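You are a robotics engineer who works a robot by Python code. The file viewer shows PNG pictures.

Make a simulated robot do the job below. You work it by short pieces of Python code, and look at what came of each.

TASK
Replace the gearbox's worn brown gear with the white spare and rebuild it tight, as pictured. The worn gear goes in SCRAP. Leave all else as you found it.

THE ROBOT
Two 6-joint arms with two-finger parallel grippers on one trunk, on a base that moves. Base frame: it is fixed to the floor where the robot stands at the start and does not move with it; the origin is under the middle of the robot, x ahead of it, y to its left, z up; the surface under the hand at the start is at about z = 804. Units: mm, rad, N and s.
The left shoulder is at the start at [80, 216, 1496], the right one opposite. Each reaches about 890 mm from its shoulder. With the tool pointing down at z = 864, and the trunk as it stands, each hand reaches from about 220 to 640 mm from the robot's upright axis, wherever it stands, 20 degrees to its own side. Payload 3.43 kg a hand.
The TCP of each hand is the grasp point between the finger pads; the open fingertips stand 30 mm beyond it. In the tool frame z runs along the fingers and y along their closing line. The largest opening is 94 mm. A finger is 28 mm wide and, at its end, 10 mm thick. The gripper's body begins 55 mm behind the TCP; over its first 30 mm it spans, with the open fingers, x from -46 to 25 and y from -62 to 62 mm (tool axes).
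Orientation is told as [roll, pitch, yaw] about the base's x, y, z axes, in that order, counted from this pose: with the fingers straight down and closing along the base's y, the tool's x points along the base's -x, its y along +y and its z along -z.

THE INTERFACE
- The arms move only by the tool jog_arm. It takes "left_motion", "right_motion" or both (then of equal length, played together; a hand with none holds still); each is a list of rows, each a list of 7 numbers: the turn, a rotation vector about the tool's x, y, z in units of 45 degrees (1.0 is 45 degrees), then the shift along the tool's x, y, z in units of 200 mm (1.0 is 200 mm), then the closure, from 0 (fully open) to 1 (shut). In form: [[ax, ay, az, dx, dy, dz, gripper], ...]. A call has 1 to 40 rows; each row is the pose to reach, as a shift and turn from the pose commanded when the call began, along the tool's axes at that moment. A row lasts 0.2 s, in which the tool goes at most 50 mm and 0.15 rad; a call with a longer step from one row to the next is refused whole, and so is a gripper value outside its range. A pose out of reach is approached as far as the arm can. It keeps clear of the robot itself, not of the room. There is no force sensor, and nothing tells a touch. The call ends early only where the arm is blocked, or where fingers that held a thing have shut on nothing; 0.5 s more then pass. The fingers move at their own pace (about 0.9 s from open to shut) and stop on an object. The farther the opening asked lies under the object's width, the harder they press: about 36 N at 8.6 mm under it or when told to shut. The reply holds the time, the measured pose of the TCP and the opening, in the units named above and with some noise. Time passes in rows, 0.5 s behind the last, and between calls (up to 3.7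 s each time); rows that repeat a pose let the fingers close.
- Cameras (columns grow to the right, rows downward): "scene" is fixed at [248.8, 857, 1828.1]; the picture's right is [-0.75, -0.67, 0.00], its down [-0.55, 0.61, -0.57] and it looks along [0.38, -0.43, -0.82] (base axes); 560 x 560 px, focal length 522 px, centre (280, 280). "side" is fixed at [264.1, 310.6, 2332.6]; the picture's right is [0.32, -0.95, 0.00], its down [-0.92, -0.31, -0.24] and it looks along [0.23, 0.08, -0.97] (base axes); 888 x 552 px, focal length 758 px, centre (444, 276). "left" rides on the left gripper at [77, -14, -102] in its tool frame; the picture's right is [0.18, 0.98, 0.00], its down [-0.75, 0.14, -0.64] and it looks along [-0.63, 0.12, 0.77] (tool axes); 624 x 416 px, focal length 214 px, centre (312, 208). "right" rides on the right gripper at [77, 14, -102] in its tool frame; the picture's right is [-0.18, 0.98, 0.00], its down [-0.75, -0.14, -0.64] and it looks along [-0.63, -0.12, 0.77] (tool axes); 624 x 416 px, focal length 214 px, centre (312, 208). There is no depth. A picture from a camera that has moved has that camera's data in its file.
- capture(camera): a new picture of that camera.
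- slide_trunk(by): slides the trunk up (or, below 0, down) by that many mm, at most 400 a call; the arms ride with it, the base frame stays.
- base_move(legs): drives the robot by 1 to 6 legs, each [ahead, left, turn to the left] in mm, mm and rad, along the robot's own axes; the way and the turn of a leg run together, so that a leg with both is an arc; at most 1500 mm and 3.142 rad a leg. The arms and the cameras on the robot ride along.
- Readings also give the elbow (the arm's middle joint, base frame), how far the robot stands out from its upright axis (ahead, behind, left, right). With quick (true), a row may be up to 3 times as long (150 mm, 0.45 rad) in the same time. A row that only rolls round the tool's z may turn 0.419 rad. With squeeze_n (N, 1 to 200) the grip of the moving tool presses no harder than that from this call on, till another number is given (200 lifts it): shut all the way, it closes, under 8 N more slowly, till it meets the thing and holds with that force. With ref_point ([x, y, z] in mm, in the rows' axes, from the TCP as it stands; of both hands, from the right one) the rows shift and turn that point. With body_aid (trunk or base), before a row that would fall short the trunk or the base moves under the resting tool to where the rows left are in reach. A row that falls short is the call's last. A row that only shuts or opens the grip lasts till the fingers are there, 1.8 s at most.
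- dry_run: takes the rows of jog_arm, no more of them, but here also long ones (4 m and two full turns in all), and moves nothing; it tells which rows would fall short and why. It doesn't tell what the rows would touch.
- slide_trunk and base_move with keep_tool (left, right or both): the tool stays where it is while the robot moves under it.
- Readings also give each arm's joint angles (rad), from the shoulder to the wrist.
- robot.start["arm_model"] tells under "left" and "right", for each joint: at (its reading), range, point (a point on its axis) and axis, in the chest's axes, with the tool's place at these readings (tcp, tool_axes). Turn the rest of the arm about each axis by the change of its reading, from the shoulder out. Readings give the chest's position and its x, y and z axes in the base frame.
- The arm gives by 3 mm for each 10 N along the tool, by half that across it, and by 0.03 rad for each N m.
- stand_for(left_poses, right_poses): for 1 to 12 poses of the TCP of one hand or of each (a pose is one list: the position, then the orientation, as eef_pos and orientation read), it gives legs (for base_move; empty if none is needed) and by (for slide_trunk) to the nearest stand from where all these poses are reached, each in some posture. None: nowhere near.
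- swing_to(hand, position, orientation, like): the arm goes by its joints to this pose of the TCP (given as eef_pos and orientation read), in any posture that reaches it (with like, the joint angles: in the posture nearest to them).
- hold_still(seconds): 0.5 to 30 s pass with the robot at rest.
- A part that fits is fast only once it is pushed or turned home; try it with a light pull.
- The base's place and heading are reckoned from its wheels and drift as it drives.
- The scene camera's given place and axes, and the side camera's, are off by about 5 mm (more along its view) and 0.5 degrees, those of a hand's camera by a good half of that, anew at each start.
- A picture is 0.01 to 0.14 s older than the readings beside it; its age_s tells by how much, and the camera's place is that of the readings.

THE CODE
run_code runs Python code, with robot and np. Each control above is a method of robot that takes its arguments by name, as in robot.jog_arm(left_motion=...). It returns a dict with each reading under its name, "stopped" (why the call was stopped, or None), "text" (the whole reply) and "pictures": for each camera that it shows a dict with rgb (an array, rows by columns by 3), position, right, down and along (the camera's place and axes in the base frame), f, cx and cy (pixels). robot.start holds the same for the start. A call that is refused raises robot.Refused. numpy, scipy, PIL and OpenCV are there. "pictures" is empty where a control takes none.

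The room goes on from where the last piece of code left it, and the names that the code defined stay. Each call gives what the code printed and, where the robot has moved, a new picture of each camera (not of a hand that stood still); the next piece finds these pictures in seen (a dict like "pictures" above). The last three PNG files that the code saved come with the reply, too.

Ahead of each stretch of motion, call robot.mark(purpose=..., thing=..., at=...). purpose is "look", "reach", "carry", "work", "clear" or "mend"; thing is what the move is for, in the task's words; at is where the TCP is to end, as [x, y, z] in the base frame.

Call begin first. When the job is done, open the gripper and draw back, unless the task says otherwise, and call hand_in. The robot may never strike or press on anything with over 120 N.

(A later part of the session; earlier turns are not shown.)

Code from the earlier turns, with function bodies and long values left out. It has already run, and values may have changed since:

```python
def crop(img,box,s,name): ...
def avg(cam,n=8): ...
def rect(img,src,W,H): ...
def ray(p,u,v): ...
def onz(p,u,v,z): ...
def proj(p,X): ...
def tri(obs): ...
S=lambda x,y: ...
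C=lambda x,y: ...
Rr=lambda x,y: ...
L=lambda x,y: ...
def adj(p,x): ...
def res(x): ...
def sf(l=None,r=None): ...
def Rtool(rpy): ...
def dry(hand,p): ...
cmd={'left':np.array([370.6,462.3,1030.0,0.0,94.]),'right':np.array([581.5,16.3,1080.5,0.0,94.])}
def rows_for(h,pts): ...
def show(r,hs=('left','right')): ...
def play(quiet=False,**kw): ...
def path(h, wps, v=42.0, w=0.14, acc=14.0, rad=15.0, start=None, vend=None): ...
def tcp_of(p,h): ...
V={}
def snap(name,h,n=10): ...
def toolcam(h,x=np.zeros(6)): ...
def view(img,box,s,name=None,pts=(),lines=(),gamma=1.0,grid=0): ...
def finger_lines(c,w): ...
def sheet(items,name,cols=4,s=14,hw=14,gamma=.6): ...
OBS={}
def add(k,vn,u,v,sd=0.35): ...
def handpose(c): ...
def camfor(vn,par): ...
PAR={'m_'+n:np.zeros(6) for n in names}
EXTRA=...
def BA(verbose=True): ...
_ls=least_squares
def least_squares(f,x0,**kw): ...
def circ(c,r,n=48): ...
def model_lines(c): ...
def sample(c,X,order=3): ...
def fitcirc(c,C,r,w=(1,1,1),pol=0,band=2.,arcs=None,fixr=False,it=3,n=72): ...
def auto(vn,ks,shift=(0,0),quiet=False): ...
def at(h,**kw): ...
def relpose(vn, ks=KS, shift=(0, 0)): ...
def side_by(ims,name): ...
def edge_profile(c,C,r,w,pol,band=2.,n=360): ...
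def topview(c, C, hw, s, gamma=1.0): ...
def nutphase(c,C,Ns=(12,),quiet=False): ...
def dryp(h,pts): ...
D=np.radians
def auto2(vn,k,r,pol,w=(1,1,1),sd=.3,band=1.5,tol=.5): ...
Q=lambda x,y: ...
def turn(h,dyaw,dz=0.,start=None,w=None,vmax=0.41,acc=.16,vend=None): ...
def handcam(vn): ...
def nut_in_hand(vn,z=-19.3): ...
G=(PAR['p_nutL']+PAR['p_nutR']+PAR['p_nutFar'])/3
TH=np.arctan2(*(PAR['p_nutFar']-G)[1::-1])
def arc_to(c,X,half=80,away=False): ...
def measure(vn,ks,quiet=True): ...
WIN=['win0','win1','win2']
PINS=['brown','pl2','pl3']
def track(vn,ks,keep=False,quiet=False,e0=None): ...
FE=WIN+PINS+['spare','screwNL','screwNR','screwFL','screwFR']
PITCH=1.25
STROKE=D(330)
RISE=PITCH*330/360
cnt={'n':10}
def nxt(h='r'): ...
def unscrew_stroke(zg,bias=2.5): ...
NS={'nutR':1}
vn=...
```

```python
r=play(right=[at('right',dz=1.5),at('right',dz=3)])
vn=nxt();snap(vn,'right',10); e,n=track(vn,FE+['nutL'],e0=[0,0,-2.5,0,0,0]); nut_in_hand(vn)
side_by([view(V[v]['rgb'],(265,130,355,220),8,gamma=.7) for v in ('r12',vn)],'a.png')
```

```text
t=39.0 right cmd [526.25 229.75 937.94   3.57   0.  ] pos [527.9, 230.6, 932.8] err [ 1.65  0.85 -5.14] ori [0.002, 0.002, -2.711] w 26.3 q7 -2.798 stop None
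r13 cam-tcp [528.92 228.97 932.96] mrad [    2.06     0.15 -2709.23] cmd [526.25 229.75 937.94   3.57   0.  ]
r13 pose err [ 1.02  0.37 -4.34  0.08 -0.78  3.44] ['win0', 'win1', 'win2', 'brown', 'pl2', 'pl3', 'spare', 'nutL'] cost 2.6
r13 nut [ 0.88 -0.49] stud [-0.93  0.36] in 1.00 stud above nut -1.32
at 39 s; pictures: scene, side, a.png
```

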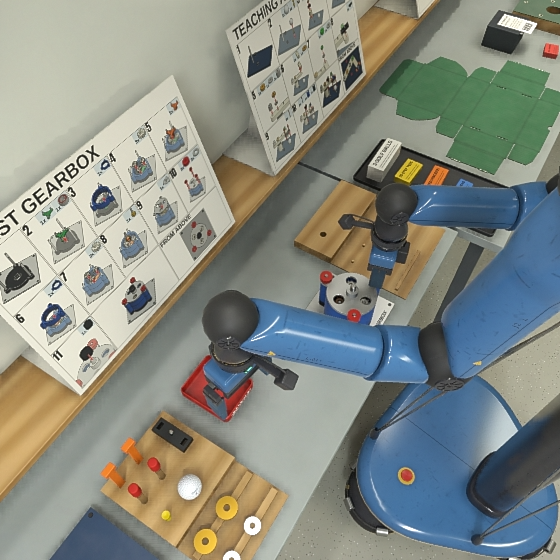

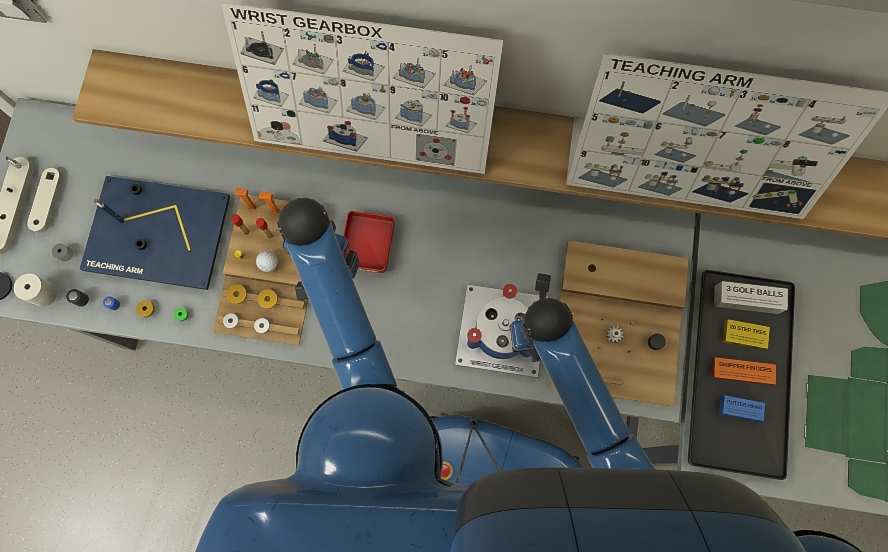

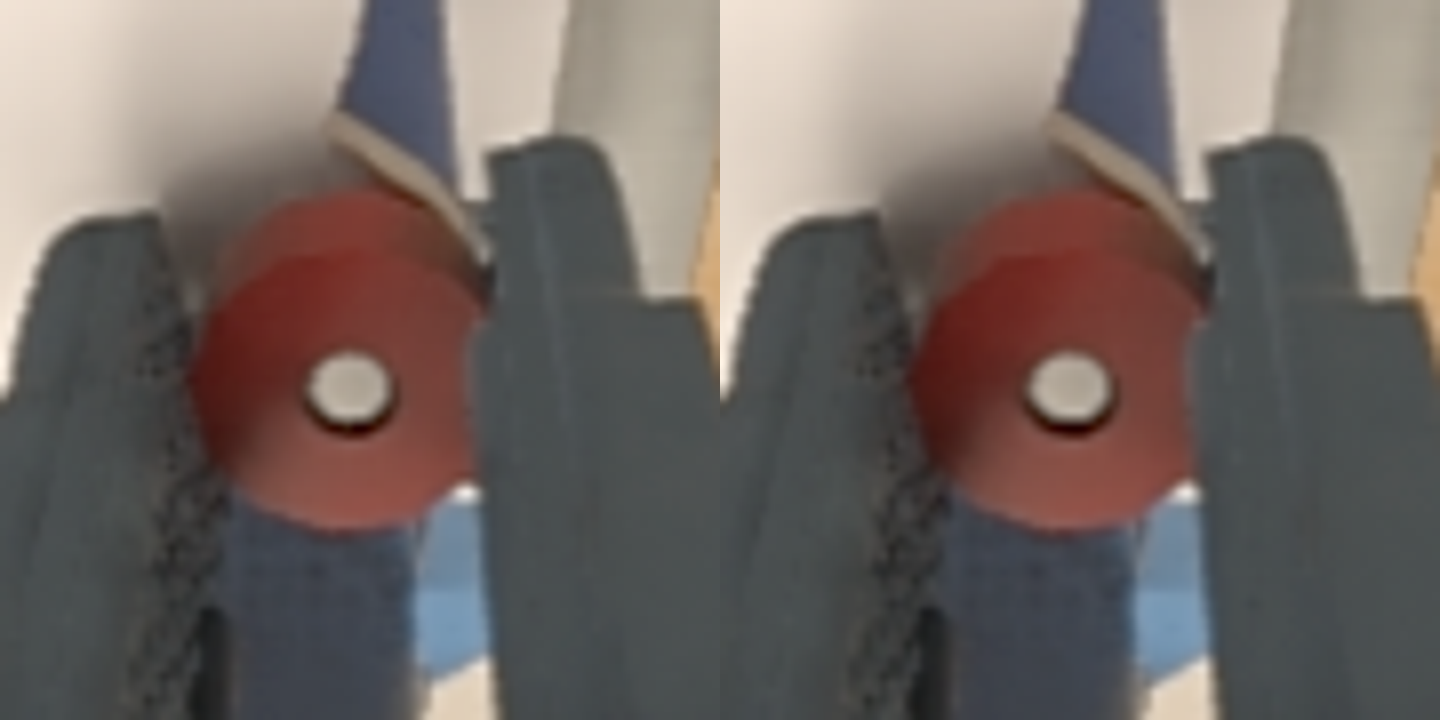

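```python
PITCH=1.5; RISE=PITCH*330/360
def unscrew_stroke(zg,bias=3.5,stroke=STROKE):
    p=[at('right',z=zg+.5),at('right',w=36,z=zg+.5)]
    p+=turn('right',-stroke,-.5,start=p[-1])
    p+=[np.r_[p[-1][:4],0]]
    p+=turn('right',stroke,PITCH*stroke/2/np.pi+bias,start=p[-1])
    return play(right=p)
for k in range(3):
    unscrew_stroke(929+RISE*NS['nutR']); NS['nutR']+=1
    vn=nxt();snap(vn,'right',10); e,n=track(vn,FE+['nutL'],e0=[0,0,-2,0,0,0]); nut_in_hand(vn)
    if e[2]>-1.6: break
print(NS)
side_by([view(V[v]['rgb'],(265,130,355,220),8,gamma=.7) for v in ('r13',vn)],'a.png')
```

```text
t=47.6 right cmd [526.25 229.75 938.     3.57   0.  ] pos [528.2, 229.9, 934.7] err [ 1.95  0.15 -3.3 ] ori [0.002, 0.0, -2.717] w 26.3 q7 -2.794 stop None
r14 cam-tcp [528.66 229.42 935.77] mrad [    4.      -0.41 -2713.96] cmd [526.25 229.75 938.     3.57   0.  ]
r14 pose err [ 0.74  0.32 -2.35 -1.73 -1.42 -1.44] ['win0', 'win1', 'win2', 'brown', 'pl2', 'pl3', 'spare', 'nutL'] cost 3.7
r14 nut [-0.06 -0.06] stud [1.57 0.49] in 0.70 stud above nut 4.04
t=55.7 right cmd [526.25 229.75 939.38   3.57   0.  ] pos [527.6, 232.0, 939.2] err [ 1.35  2.25 -0.17] ori [-0.001, 0.0, -2.709] w 26.3 q7 -2.8 stop None
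r15 cam-tcp [526.89 229.5  938.23] mrad [    0.33    -0.47 -2709.3 ] cmd [526.25 229.75 939.38   3.57   0.  ]
r15 pose err [ 0.29  0.52 -0.25  1.57 -0.2   2.17] ['win0', 'win1', 'win2', 'brown', 'pl2', 'pl3', 'spare', 'nutL'] cost 3.0
r15 nut [ 0.05 -0.21] stud [ 1.15 -1.24] in 0.65 stud above nut 3.22
{'nutR': 5}
at 56 s; pictures: scene, right, side, a.png
```

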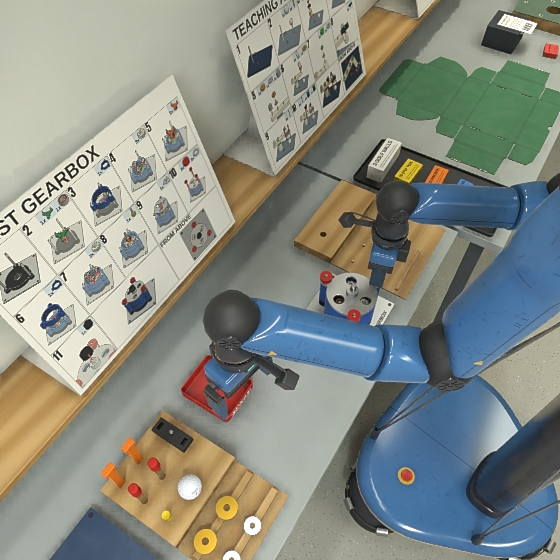

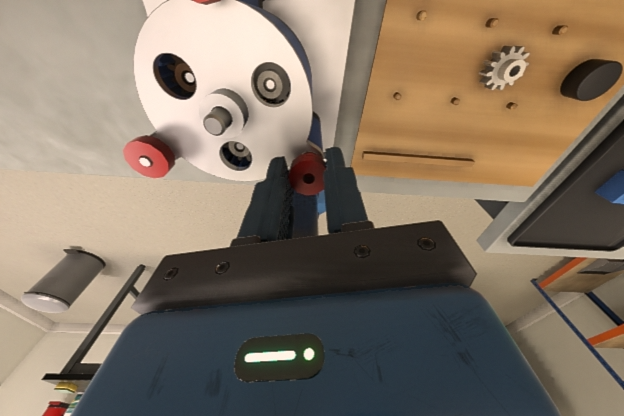

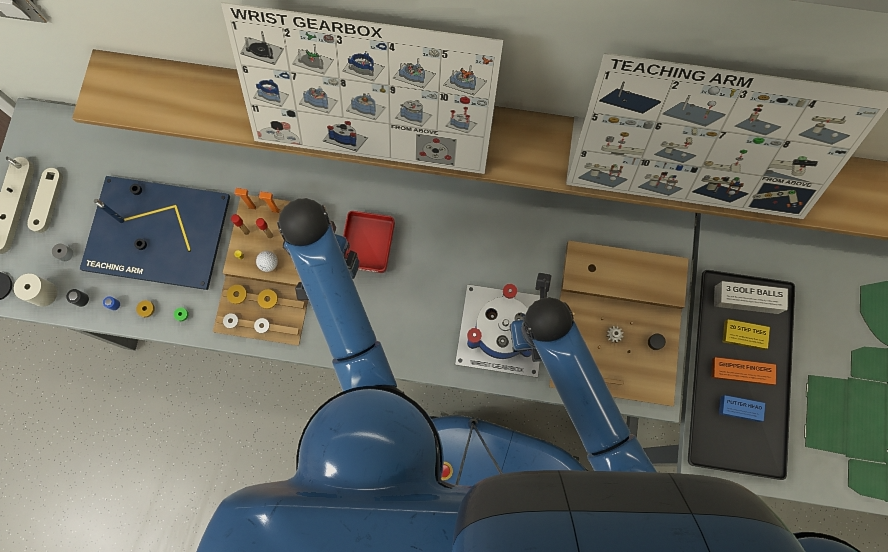

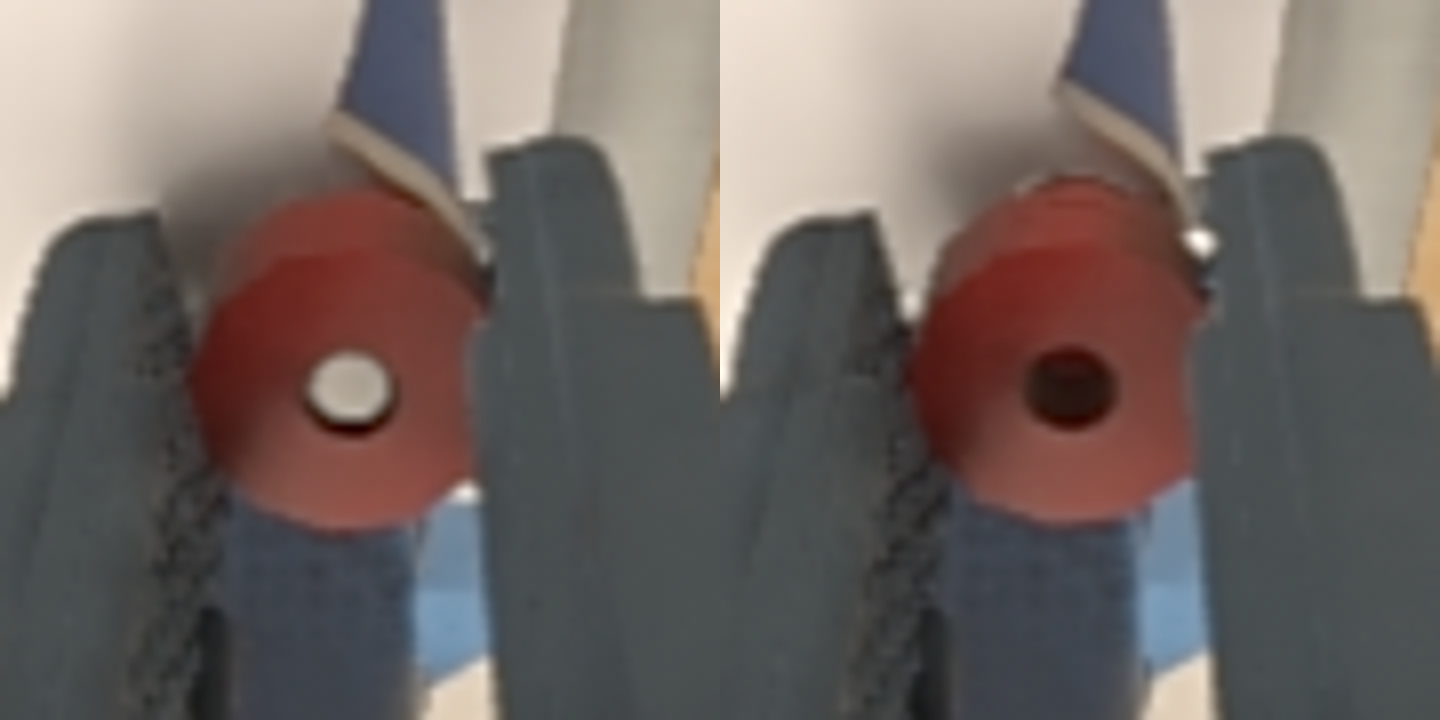

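```python
robot.mark(purpose='carry',thing='red nut (right)',at=[566,5,838])
r=play(right=path('right',[[None,None,970]],v=12,acc=4,vend=10))
vn=nxt();snap(vn,'right',14); e,n=track(vn,FE+['nutL','nutFar'])
snap('scene2','scene',4)
side_by([view(V[vn]['rgb'],(265,115,355,205),9,gamma=.7),view(V['scene2']['rgb'],(355,245,405,295),16.2)],'a.png')
```

```text
t=56.9 right cmd [526.25 229.75 970.     3.57   0.  ] pos [528.4, 229.5, 970.7] err [ 2.15 -0.25  0.7 ] ori [0.001, 0.0, -2.711] w 26.3 q7 -2.8 stop None
r16 cam-tcp [527.72 228.52 970.71] mrad [    1.21     0.96 -2711.1 ] cmd [526.25 229.75 970.     3.57   0.  ]
r16 pose err [ 0.56 -0.1   1.15  1.19  0.01  2.88] ['win0', 'win1', 'win2', 'brown', 'pl2', 'pl3', 'spare', 'nutL'] cost 1.4
at 57 s; pictures: scene, right, side, a.png
```

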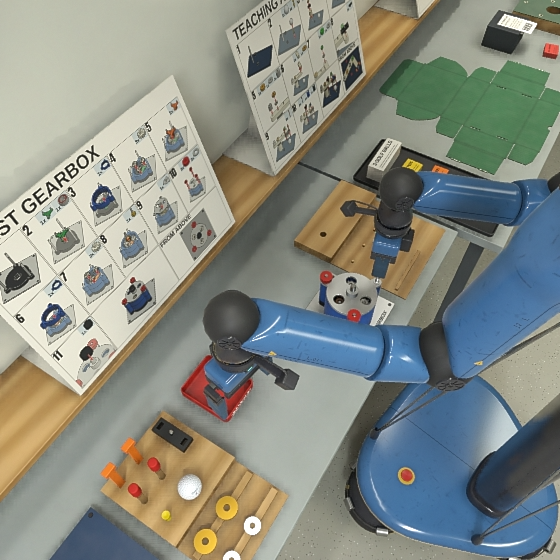

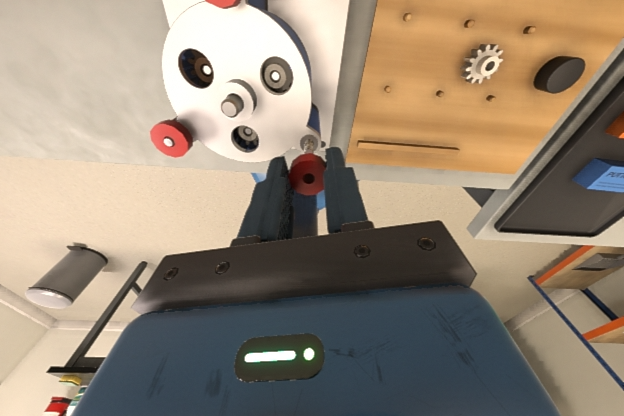

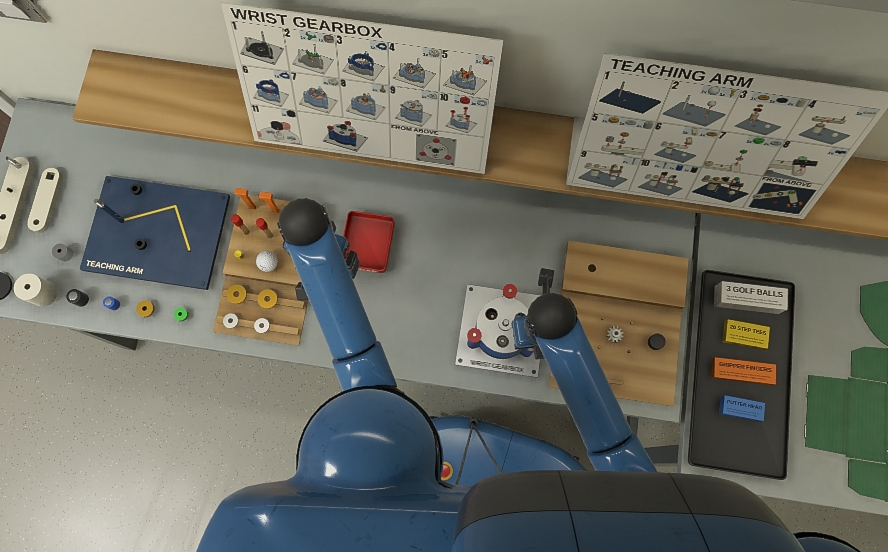

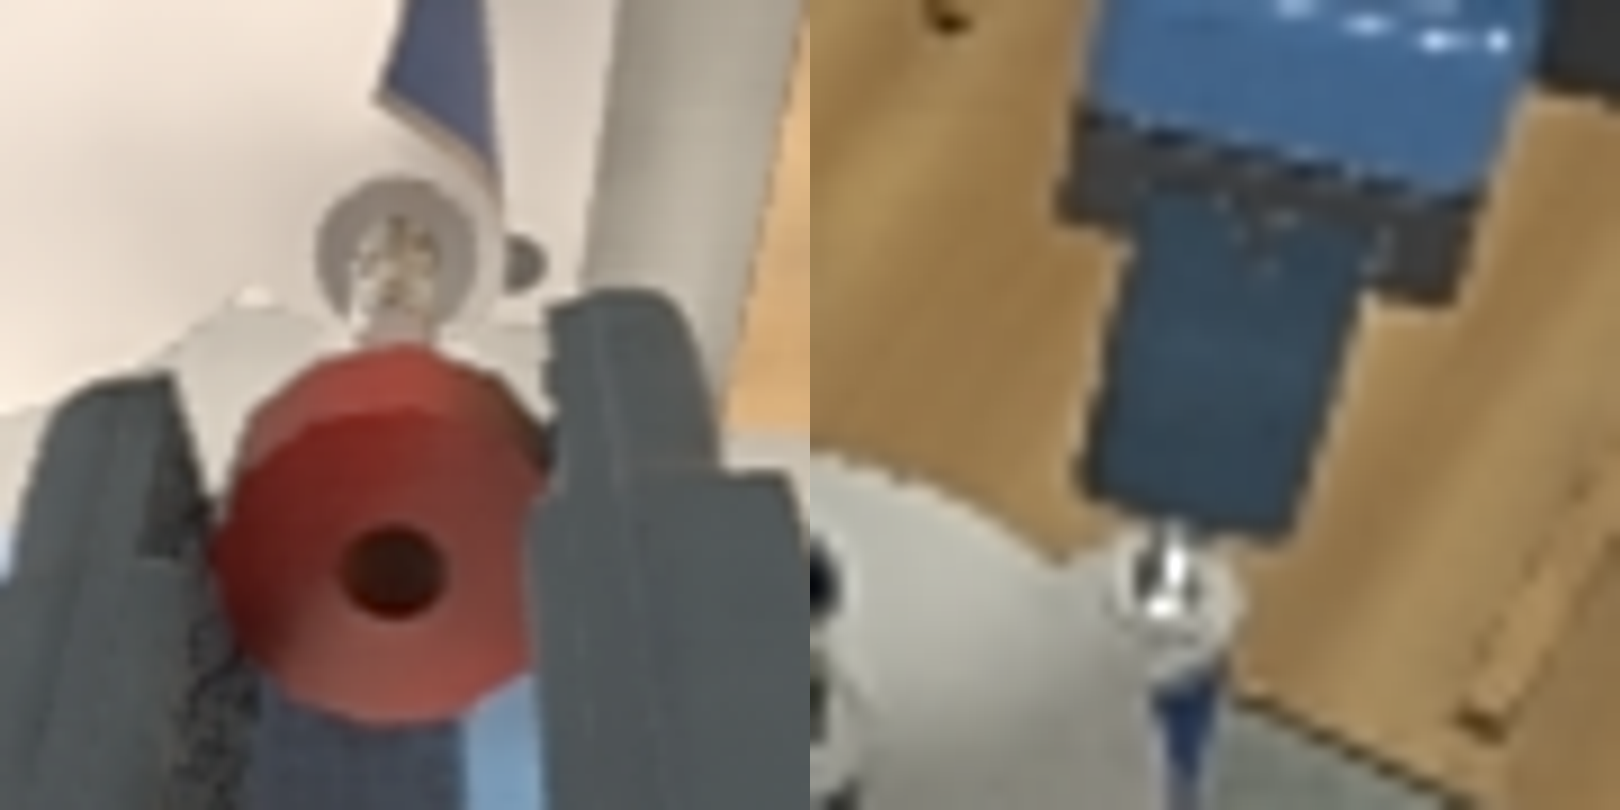

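```python
PARK={'nutR':[566,-12],'nutFar':[564.3,58.7],'nutL':[554.4,117.9]}
YP=D(39.6)
def park_nut(k):
    x,y=PARK[k]; c=cmd['right']
    mid=c[:2]+(np.array([x,y])-c[:2])*.7
    pts=path('right',[[None,None,max(c[2],968)+.1],[mid[0],mid[1],965,c[3]+(YP-c[3])*.7],[x,y,880,YP],[x,y,836.5]],vend=3,acc=12,w=.147)
    assert dryp('right',pts)
    return play(right=pts+[np.r_[pts[-1][:4],38]])
def reach_nut(k,y0):
    N=PAR['p_'+k];c=cmd['right']; mid=c[:2]+(N[:2]-c[:2])*.25
    pts=path('right',[[None,None,872],[mid[0],mid[1],968,c[3]+(y0-c[3])*.45,40],[N[0],N[1],970,y0,40],[N[0],N[1],929,y0,40]],rad=15,vend=8,w=.147)
    assert dryp('right',pts)
    robot.mark(purpose='reach',thing='red nut',at=[N[0],N[1],929])
    return play(right=pts)
park_nut('nutR')
vn=nxt();snap(vn,'right',8);nut_in_hand(vn);vp=vn
reach_nut('nutFar',D(-125.4))
vn=nxt();snap(vn,'right',12); e,n=track(vn,FE+['nutL','nutFar']);nut_in_hand(vn)
side_by([view(V[v]['rgb'],(255,120,365,230),7,gamma=.7) for v in (vp,vn)],'a.png')
```

```text
t=62.6 right cmd [566.   -12.   836.5    0.69  38.  ] pos [567.0, -11.1, 835.6] err [ 1.   0.9 -0.9] ori [-0.002, 0.005, 0.689] w 38.3 q7 -0.585 stop None
r17 cam-tcp [566.76 -12.96 836.23] mrad [ -1.69   2.47 688.81] cmd [566.   -12.   836.5    0.69  38.  ]
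r17 nut [ 3.22 -0.03] stud [1.96 0.12] in 0.97 stud above nut -0.46
t=67.8 right cmd [611.49 299.97 929.    -2.19  40.  ] pos [612.8, 300.1, 930.4] err [1.31 0.13 1.4 ] ori [0.003, 0.002, -2.191] w 38.3 q7 2.946 stop None
r18 cam-tcp [613.75 299.44 931.06] mrad [    0.67     0.38 -2188.58] cmd [611.49 299.97 929.    -2.19  40.  ]
r18 pose err [-0.   -0.39  0.88 -0.03 -1.22  0.91] ['win2', 'screwFL', 'screwFR', 'nutL', 'nutFar'] cost 2.1
r18 nut [-1.35  0.18] stud [-0.5  -0.08] in 1.00 stud above nut 2.83
at 68 s; pictures: scene, right, side, a.png
```

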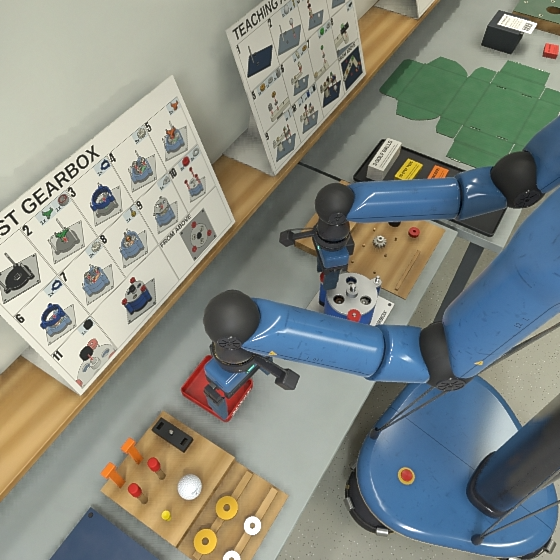

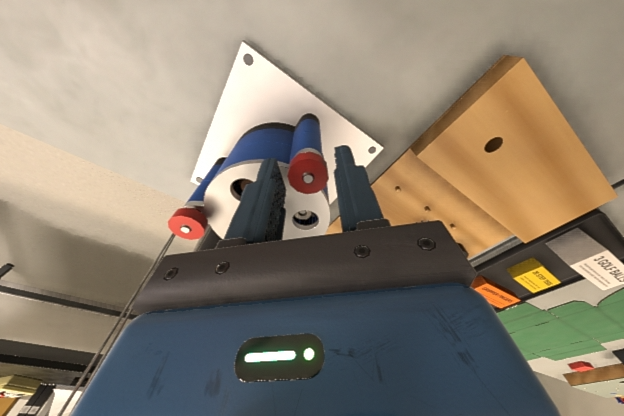

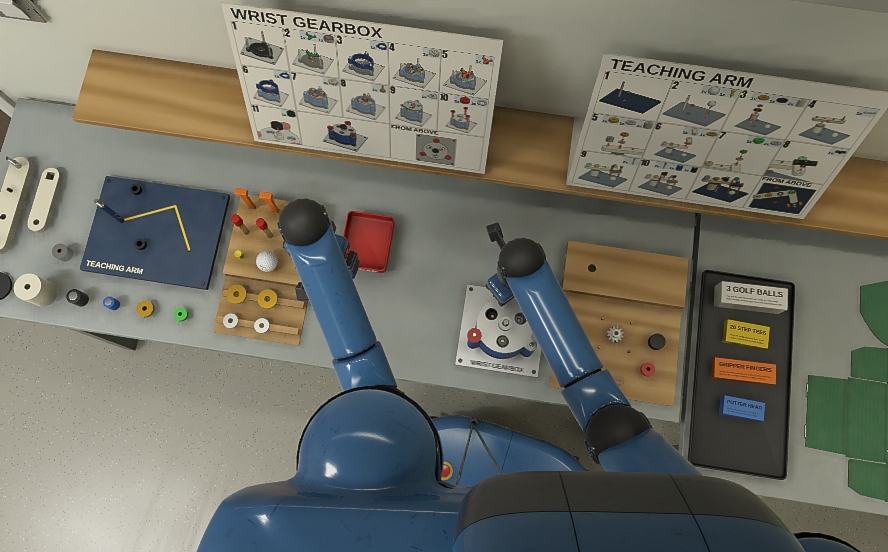

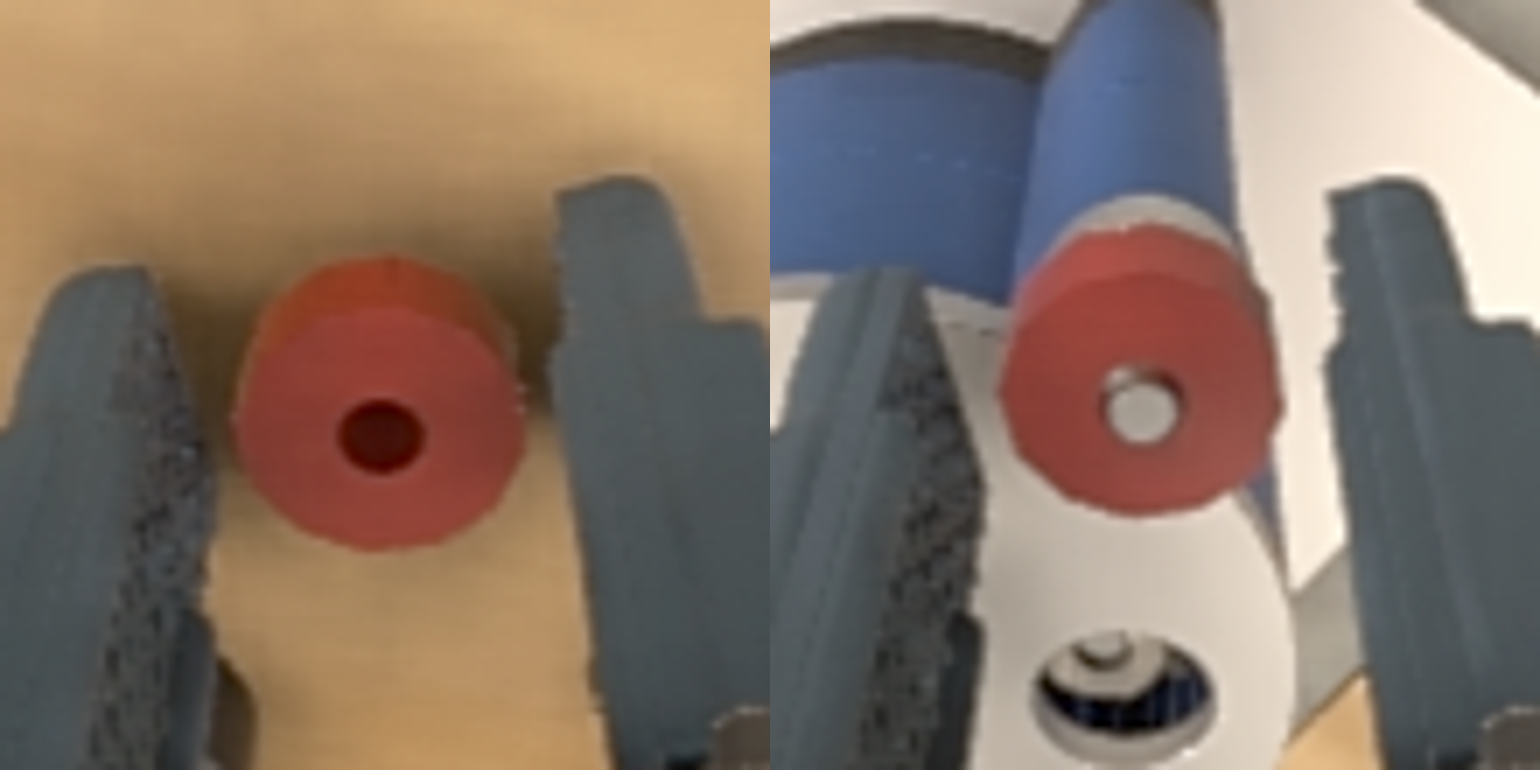

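```python
for vn in ('r4','r5','r6'):
    c=handcam(vn);print(vn,fitcirc(c,[0,0,-14.8],15.4,pol=1,arcs=[(-60,60)],fixr=True,band=3),fitcirc(c,[0,0,-32.8],16,pol=1,arcs=[(130,230)],fixr=True,band=3))
for vn in ('r7','r16','r17','r18'):
    c=handcam(vn);x0=3 if vn=='r17' else 0
    print(vn,fitcirc(c,[x0,0,-19.3],13.8,w=(1,-1,0),pol=-1,arcs=[(-100,100)]),fitcirc(c,[x0,0,-19.3],4.2,w=(1,0,0),pol=1))
for vn in ('r16','r15'):
    c=V[vn]['cam']
    for z in (820,822,824): print(vn,fitcirc(c,[628,-14,z],15.5,pol=1,arcs=arc_to(c,[628,-14],70,True),fixr=True,band=4))
side_by([view(V[v]['rgb'],(255,120,365,230),5,gamma=.7) for v in ('r5','r6','r7')],'a.png')
view(V['r17']['rgb'],(0,0,624,300),2.5,'b.png')
```

```text
r4 (array([ -1.01,   0.06, -14.8 ]), 15.4, np.float64(0.07485739336464459), np.float64(0.9)) (array([ -1.89,   1.83, -32.8 ]), 16, np.float64(0.25671894865671874), np.float64(0.68))
r5 (array([ -1.01,   0.05, -14.8 ]), 15.4, np.float64(0.06899897322289217), np.float64(0.9333333333333333)) (array([ -0.25,   0.09, -32.8 ]), 16, np.float64(0.05954299599113), np.float64(1.0))
r6 (array([ -0.59,  -0.29, -14.8 ]), 15.4, np.float64(0.06541261535105125), np.float64(1.0)) (array([ -0.15,  -0.34, -32.8 ]), 16, np.float64(0.06380067460083261), np.float64(1.0))
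r7 (array([  0.43,   0.02, -19.3 ]), np.float64(13.184051528436449), np.float64(0.11117815401176934), np.float64(0.98)) (array([  1.28,  -0.25, -19.3 ]), np.float64(4.458022233943207), np.float64(0.10459451280329723), np.float64(0.9444444444444444))
r16 (array([  2.92,  -0.84, -19.3 ]), np.float64(11.169959867389059), np.float64(0.19151437570593366), np.float64(0.76)) (array([  0.23,   0.12, -19.3 ]), np.float64(4.056943912855294), np.float64(0.06067419813156505), np.float64(1.0))
r17 (array([  3.04,   0.  , -19.3 ]), np.float64(13.941684703310077), np.float64(0.11944997407647406), np.float64(1.0)) (array([  3.28,   0.  , -19.3 ]), np.float64(4.242509814168728), np.float64(0.0567958604557961), np.float64(1.0))
r18 (array([ -0.63,  -0.14, -19.3 ]), np.float64(13.135114639597887), np.float64(0.1264370487402795), np.float64(0.9)) (array([  0.35,  -0.21, -19.3 ]), np.float64(4.385230422659857), np.float64(0.1809016785334503), np.float64(0.9166666666666666))
r16 (array([627.36, -15.95, 820.  ]), 15.5, np.float64(0.08775709429345646), np.float64(1.0))
r16 (array([627.09, -13.74, 822.  ]), 15.5, np.float64(0.09598009873146296), np.float64(0.9714285714285714))
r16 (array([626.85, -11.53, 824.  ]), 15.5, np.float64(0.07370369215247052), np.float64(0.9714285714285714))
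r15 (array([627.53, -16.25, 820.  ]), 15.5, np.float64(0.09602356522062117), np.float64(0.9714285714285714))
r15 (array([627.27, -13.73, 822.  ]), 15.5, np.float64(0.10469300865011277), np.float64(0.9714285714285714))
r15 (array([626.99, -11.21, 824.  ]), 15.5, np.float64(0.09974842480626478), np.float64(1.0))
at 68 s; pictures: a.png, b.png
```

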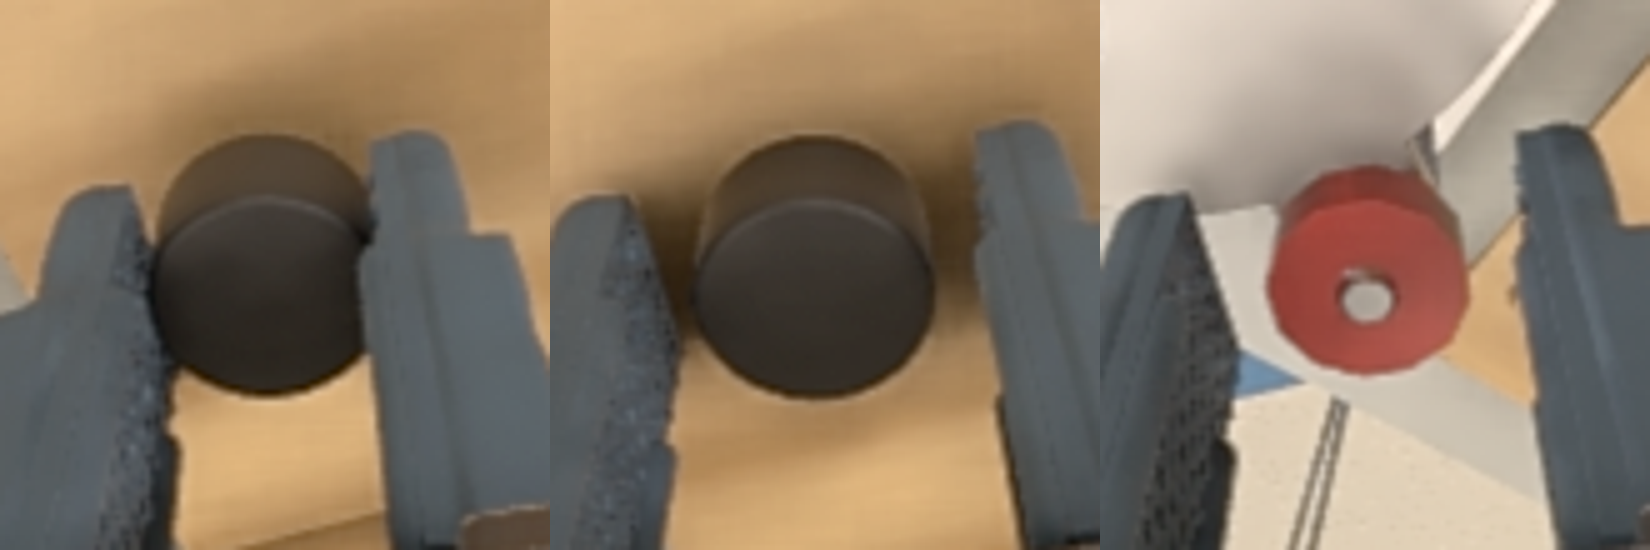

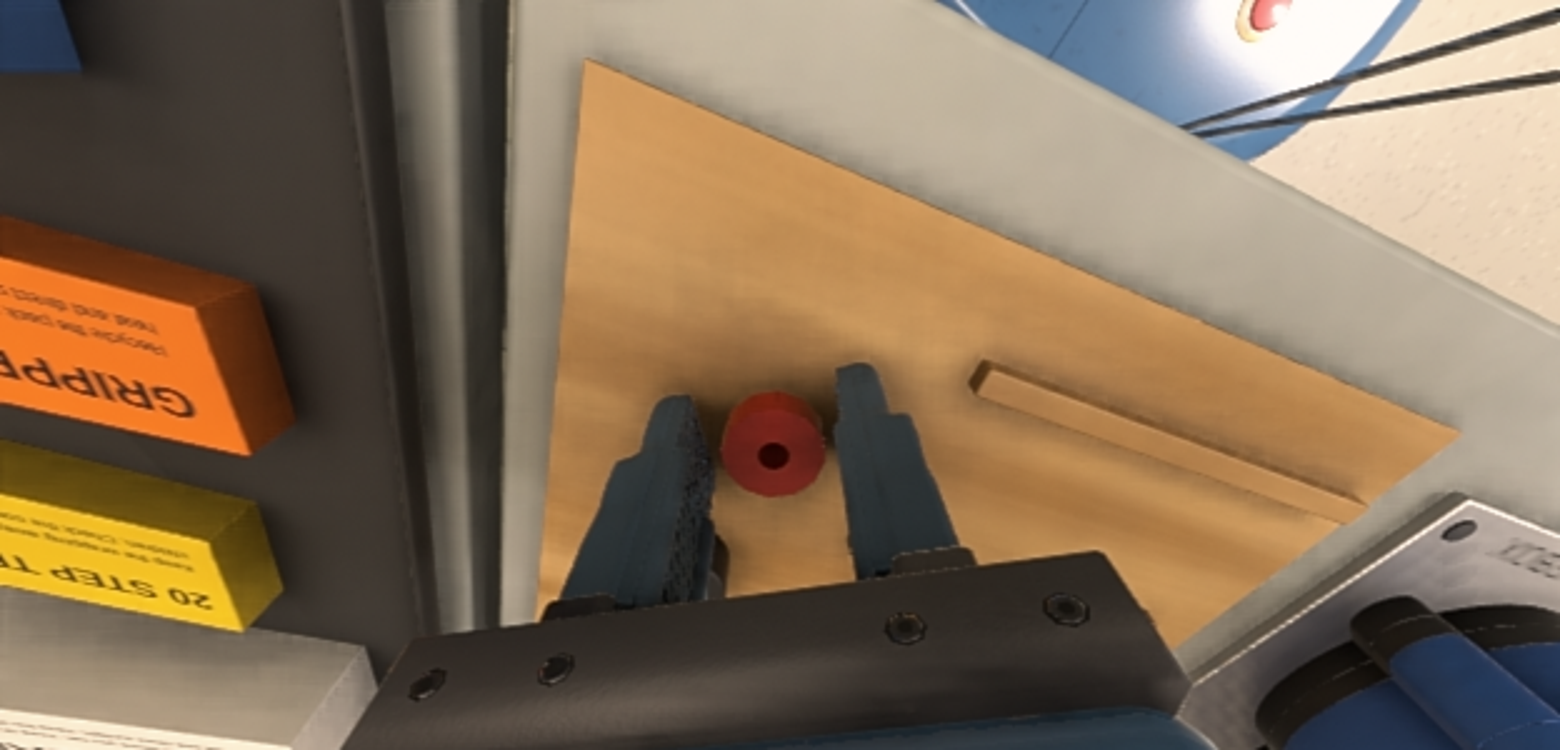

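```python
def unscrew_first(zg,bias=1.5,stroke=STROKE,xy=None):
    p0=at('right',z=zg)
    if xy is not None: p0[:2]=xy
    p=[p0,np.r_[p0[:4],0]]
    p+=turn('right',stroke,PITCH*stroke/2/np.pi+bias,start=p[-1])
    return play(right=p)
N=PAR['p_nutFar'];robot.mark(purpose='work',thing='red nut (far)',at=[N[0],N[1],939])
unscrew_first(928.3);NS['nutFar']=1
vn=nxt();snap(vn,'right',14); e,n=track(vn,FE+['nutL','nutR'],e0=[0,0,-1,0,0,0]); nut_in_hand(vn)
c=V[vn]['cam'];u,v=proj(c,PAR['p_nutR']).astype(int);u2,v2=proj(c,[566,-12,818]).astype(int)
side_by([view(c['rgb'],(u-25,v-28,u+25,v+22),15,gamma=1),view(c['rgb'],(u2-25,v2-25,u2+25,v2+25),15,gamma=.8,lines=[proj(c,circ([566,-12,z],14)) for z in (818,822)])],'a.png')
```

```text
t=72.1 right cmd [611.49 299.97 931.17   3.57   0.  ] pos [613.0, 300.4, 930.8] err [ 1.51  0.43 -0.38] ori [0.001, 0.0, -2.713] w 26.2 q7 -2.817 stop None
r19 cam-tcp [612.37 300.45 930.26] mrad [    0.       0.46 -2709.03] cmd [611.49 299.97 931.17   3.57   0.  ]
r19 pose err [ 0.27  0.25 -1.95 -1.97  0.9   4.26] ['brown', 'spare', 'screwFL', 'screwFR'] cost 9.7
r19 nut [-0.63  0.07] stud [-0.34  0.08] in 1.00 stud above nut 1.96
at 72 s; pictures: scene, right, side, a.png
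```

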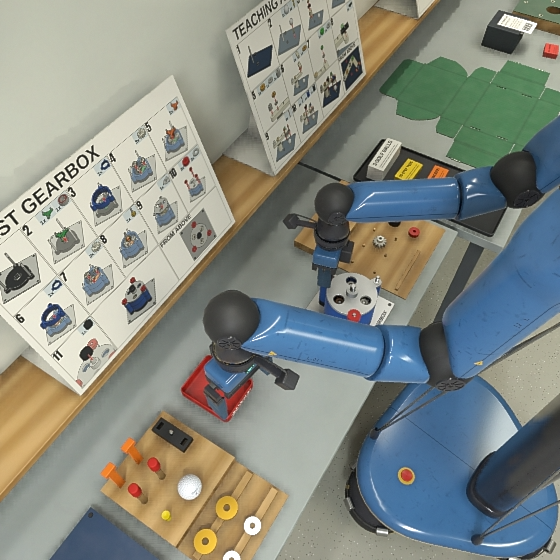

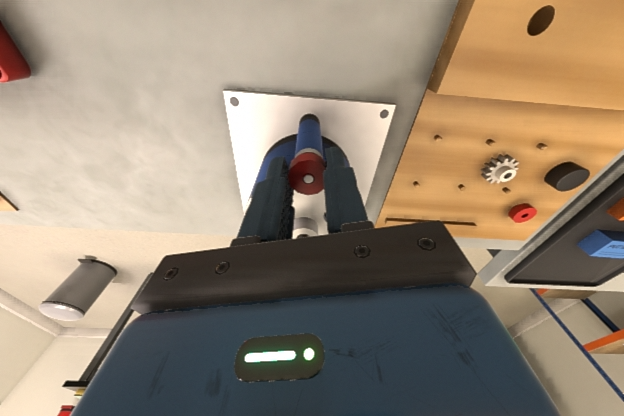

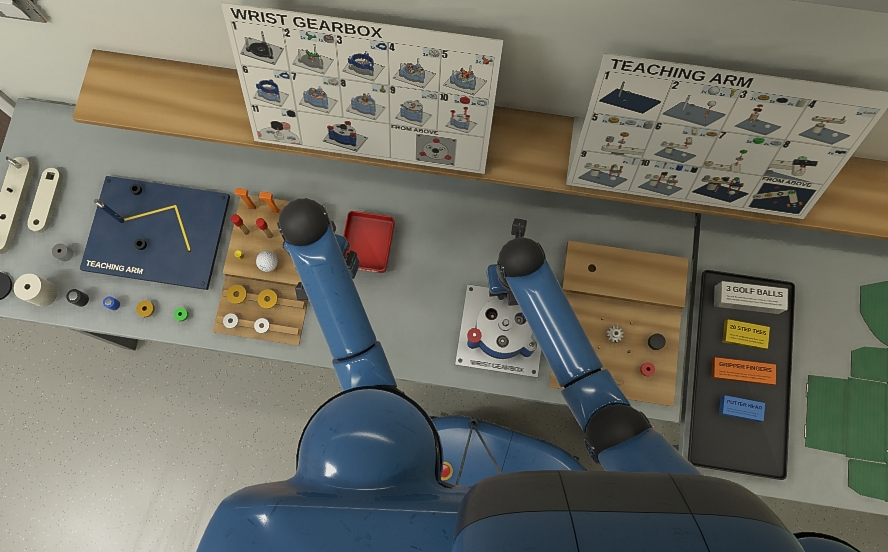

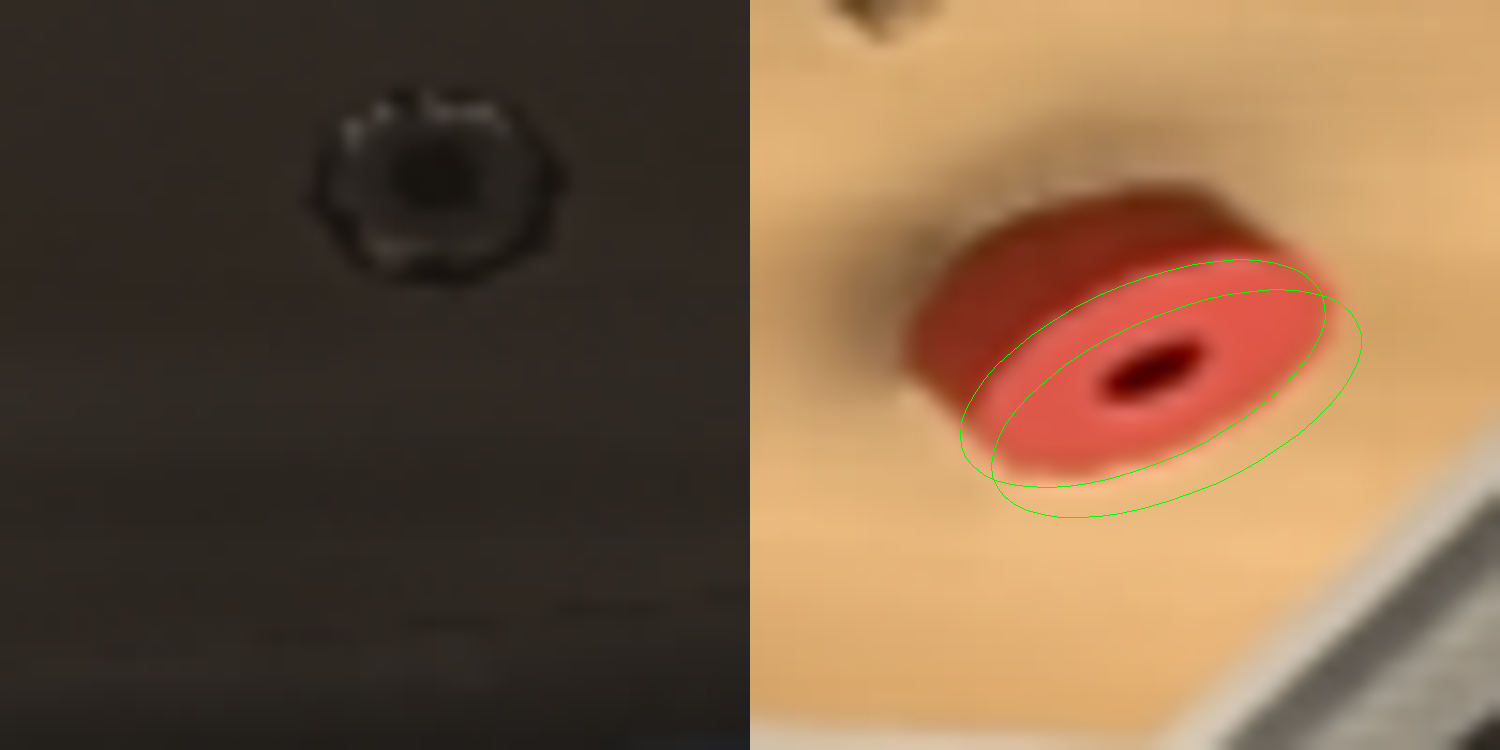

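```python
c17=camfor('r17',PAR);print(tri([(c17,*proj(handcam('r17'),[3.28,0,-19.3])),(c,u2-25+(1153-750)/15,v2-25+372/15)]))
FEf=['spare','screwFL','screwFR','screwNL','screwNR']
for k in range(3):
    unscrew_stroke(928.3+RISE*NS['nutFar'],bias=1.5 if k<2 else 3.5); NS['nutFar']+=1
vn=nxt();snap(vn,'right',10); e,n=track(vn,FEf[:3],e0=[0,0,-2,0,0,0]); nut_in_hand(vn)
def last_stroke(zg,part,back=STROKE,bias=4.5):
    p=[at('right',z=zg+.5),at('right',w=36,z=zg+.5)]
    p+=turn('right',-back,-.5,start=p[-1])
    p+=[np.r_[p[-1][:4],0]]
    p+=turn('right',part,PITCH*part/2/np.pi+bias,start=p[-1])
    return play(right=p)
if e[2]<-1.2:
    last_stroke(928.3+RISE*4,D(165))
    vn=nxt();snap(vn,'right',14); e,n=track(vn,FE+['nutL','nutR'],e0=[0,0,-1,0,0,0]); nut_in_hand(vn)
c=V[vn]['cam'];u,v=proj(c,PAR['p_nutR']).astype(int)
view(c['rgb'],(u-50,v-45,u+50,v+45),10,'a.png')
```

```text
(array([567.43, -10.63, 819.22]), [array([-0.1,  0.1]), array([-0.1,  0. ])])
t=80.6 right cmd [611.49 299.97 932.55   3.57   0.  ] pos [615.1, 300.5, 929.9] err [ 3.61  0.53 -2.65] ori [0.003, 0.003, -2.709] w 26.2 q7 -2.817 stop None
t=89.1 right cmd [611.49 299.97 933.92   3.57   0.  ] pos [612.4, 300.3, 931.8] err [ 0.91  0.33 -2.12] ori [0.003, -0.002, -2.714] w 26.2 q7 -2.812 stop None
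t=97.6 right cmd [611.49 299.97 937.3    3.57   0.  ] pos [612.4, 300.6, 933.0] err [ 0.91  0.63 -4.3 ] ori [0.001, -0.002, -2.712] w 26.2 q7 -2.813 stop None
r20 cam-tcp [612.49 299.53 933.67] mrad [   -1.21    -3.42 -2712.01] cmd [611.49 299.97 937.3    3.57   0.  ]
r20 pose err [-0.55 -0.09 -3.31 -0.21  0.17  1.46] ['spare', 'screwFL', 'screwFR'] cost 0.5
r20 nut [-1.55  0.05] stud [ 5.06 -0.34] in 0.65 stud above nut 11.79
t=104.8 right cmd [611.49 299.97 938.99   0.69   0.  ] pos [612.4, 299.5, 939.3] err [ 0.91 -0.47  0.31] ori [0.002, 0.005, 0.692] w 26.2 q7 0.063 stop None
r21 cam-tcp [611.51 299.91 939.81] mrad [  1.41   2.14 693.32] cmd [611.49 299.97 938.99   0.69   0.  ]
r21 pose err [ 0.35  0.41  0.71 -0.75  2.3   2.6 ] ['win0', 'win2', 'brown', 'pl3', 'screwFL', 'screwFR', 'nutL'] cost 3.5
r21 nut [-0.81 -0.04] stud [1.74 1.17] in 0.75 stud above nut 5.47
at 105 s; pictures: scene, right, side, a.png
```

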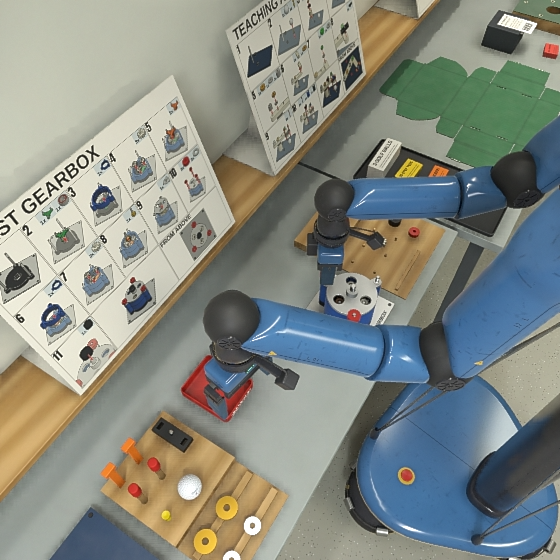

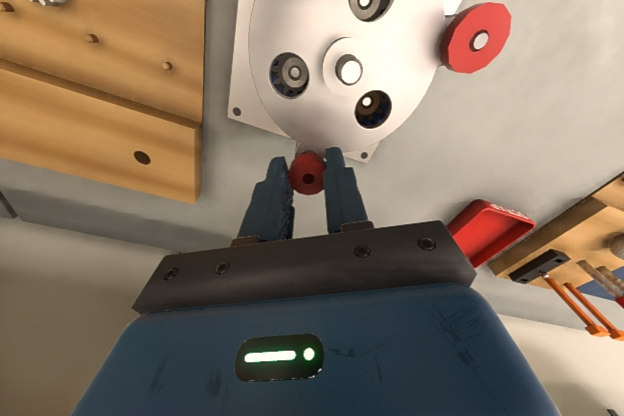

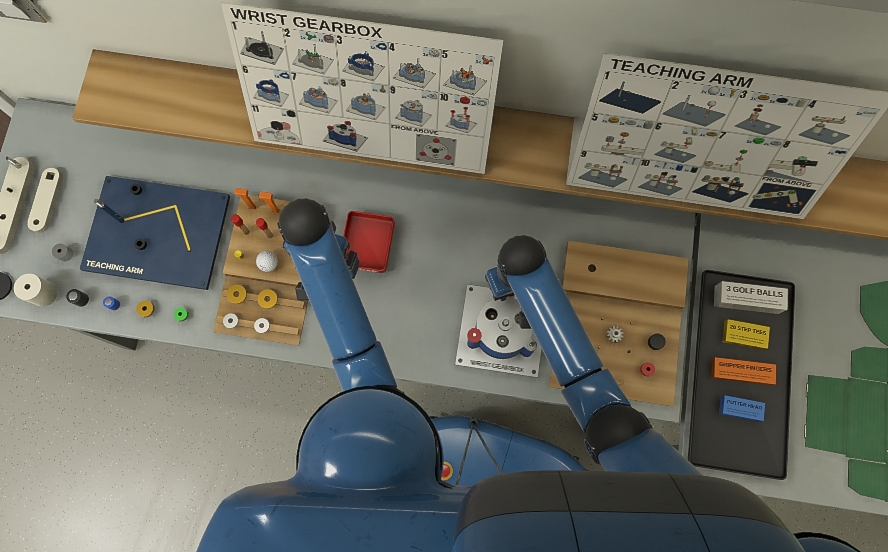

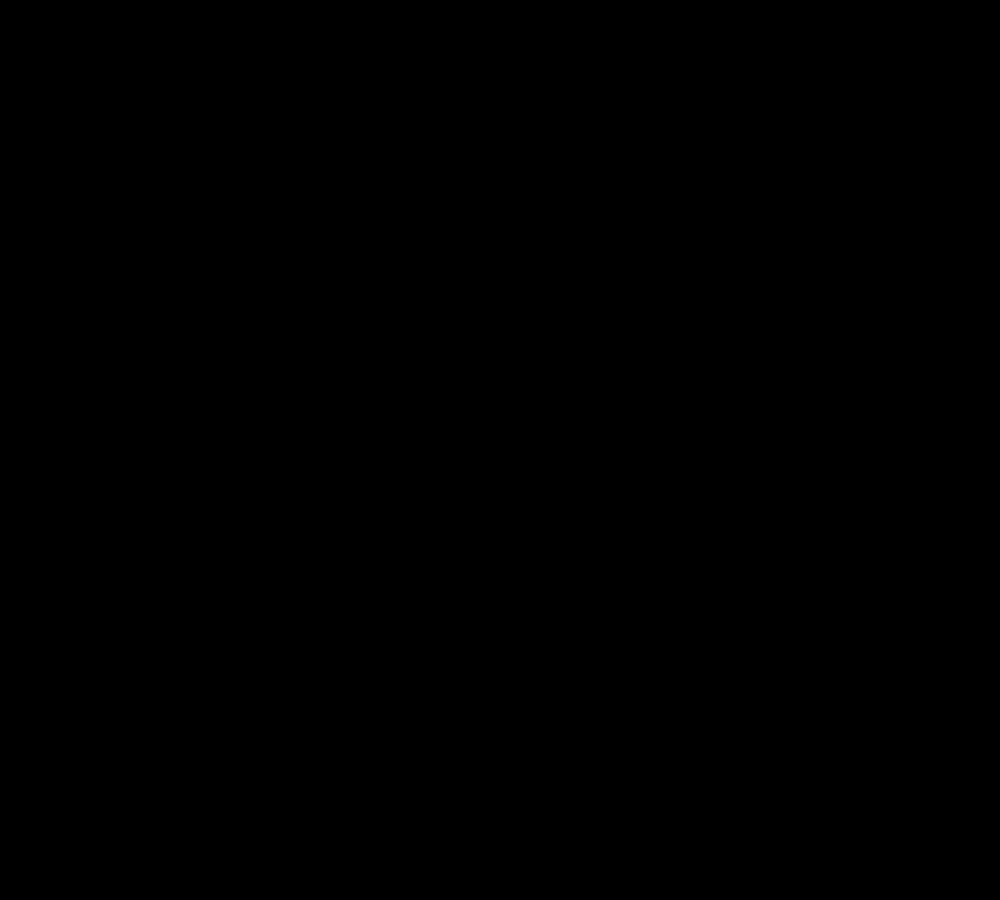

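```python
def park_nut(k,zp,yp=YP):
    x,y=PARK[k]; c=cmd['right']
    robot.mark(purpose='carry',thing='red nut',at=[x,y,zp])
    up=[at('right',dz=d) for d in (4,11,21)]
    mid=c[:2]+(np.array([x,y])-c[:2])*.7
    pts=up+path('right',[[None,None,975],[mid[0],mid[1],965,c[3]+(yp-c[3])*.7],[x,y,880,yp],[x,y,zp]],vend=2.5,acc=12,w=.147,start=up[-1])
    assert dryp('right',pts)
    return play(right=pts+[np.r_[pts[-1][:4],38]])
park_nut('nutFar',839.2)
vn=nxt();snap(vn,'right',8);nut_in_hand(vn);vp=vn
reach_nut('nutL',D(-95.4))
vn=nxt();snap(vn,'right',12); e,n=track(vn,FE+['nutL','nutFar']);nut_in_hand(vn)
side_by([view(V[v]['rgb'],(255,120,365,230),7,gamma=.7) for v in (vp,vn)],'a.png')
c=V[vn]['cam'];u,v=proj(c,PAR['p_nutFar']).astype(int)
view(c['rgb'],(u-50,v-45,u+30,v+25),14,'b.png')
```

```text
t=108.4 right cmd [564.3   58.7  839.2    0.69  38.  ] pos [565.0, 59.1, 841.4] err [0.7 0.4 2.2] ori [0.003, 0.004, 0.687] w 38.1 q7 -0.374 stop None
r22 cam-tcp [565.19  59.11 841.05] mrad [  0.94   4.38 690.07] cmd [564.3   58.7  839.2    0.69  38.  ]
r22 nut [-1.88  0.34] stud [0.13 1.1 ] in 0.72 stud above nut 4.63
t=112.9 right cmd [508.03 338.76 929.    -1.67  40.  ] pos [508.4, 339.9, 927.9] err [ 0.37  1.14 -1.1 ] ori [-0.004, 0.004, -1.663] w 38.1 q7 2.632 stop None
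r23 cam-tcp [509.05 337.47 929.22] mrad [   -4.27     3.06 -1663.2 ] cmd [508.03 338.76 929.    -1.67  40.  ]
r23 pose err [-0.06 -0.5  -0.09  0.69  1.92  2.74] ['win0', 'brown', 'screwNL', 'screwFL', 'nutL'] cost 4.6
r23 nut [-0.79 -0.08] stud [-0.06 -0.17] in 1.00 stud above nut 2.64
at 113 s; pictures: scene, right, side, a.png, b.png
```

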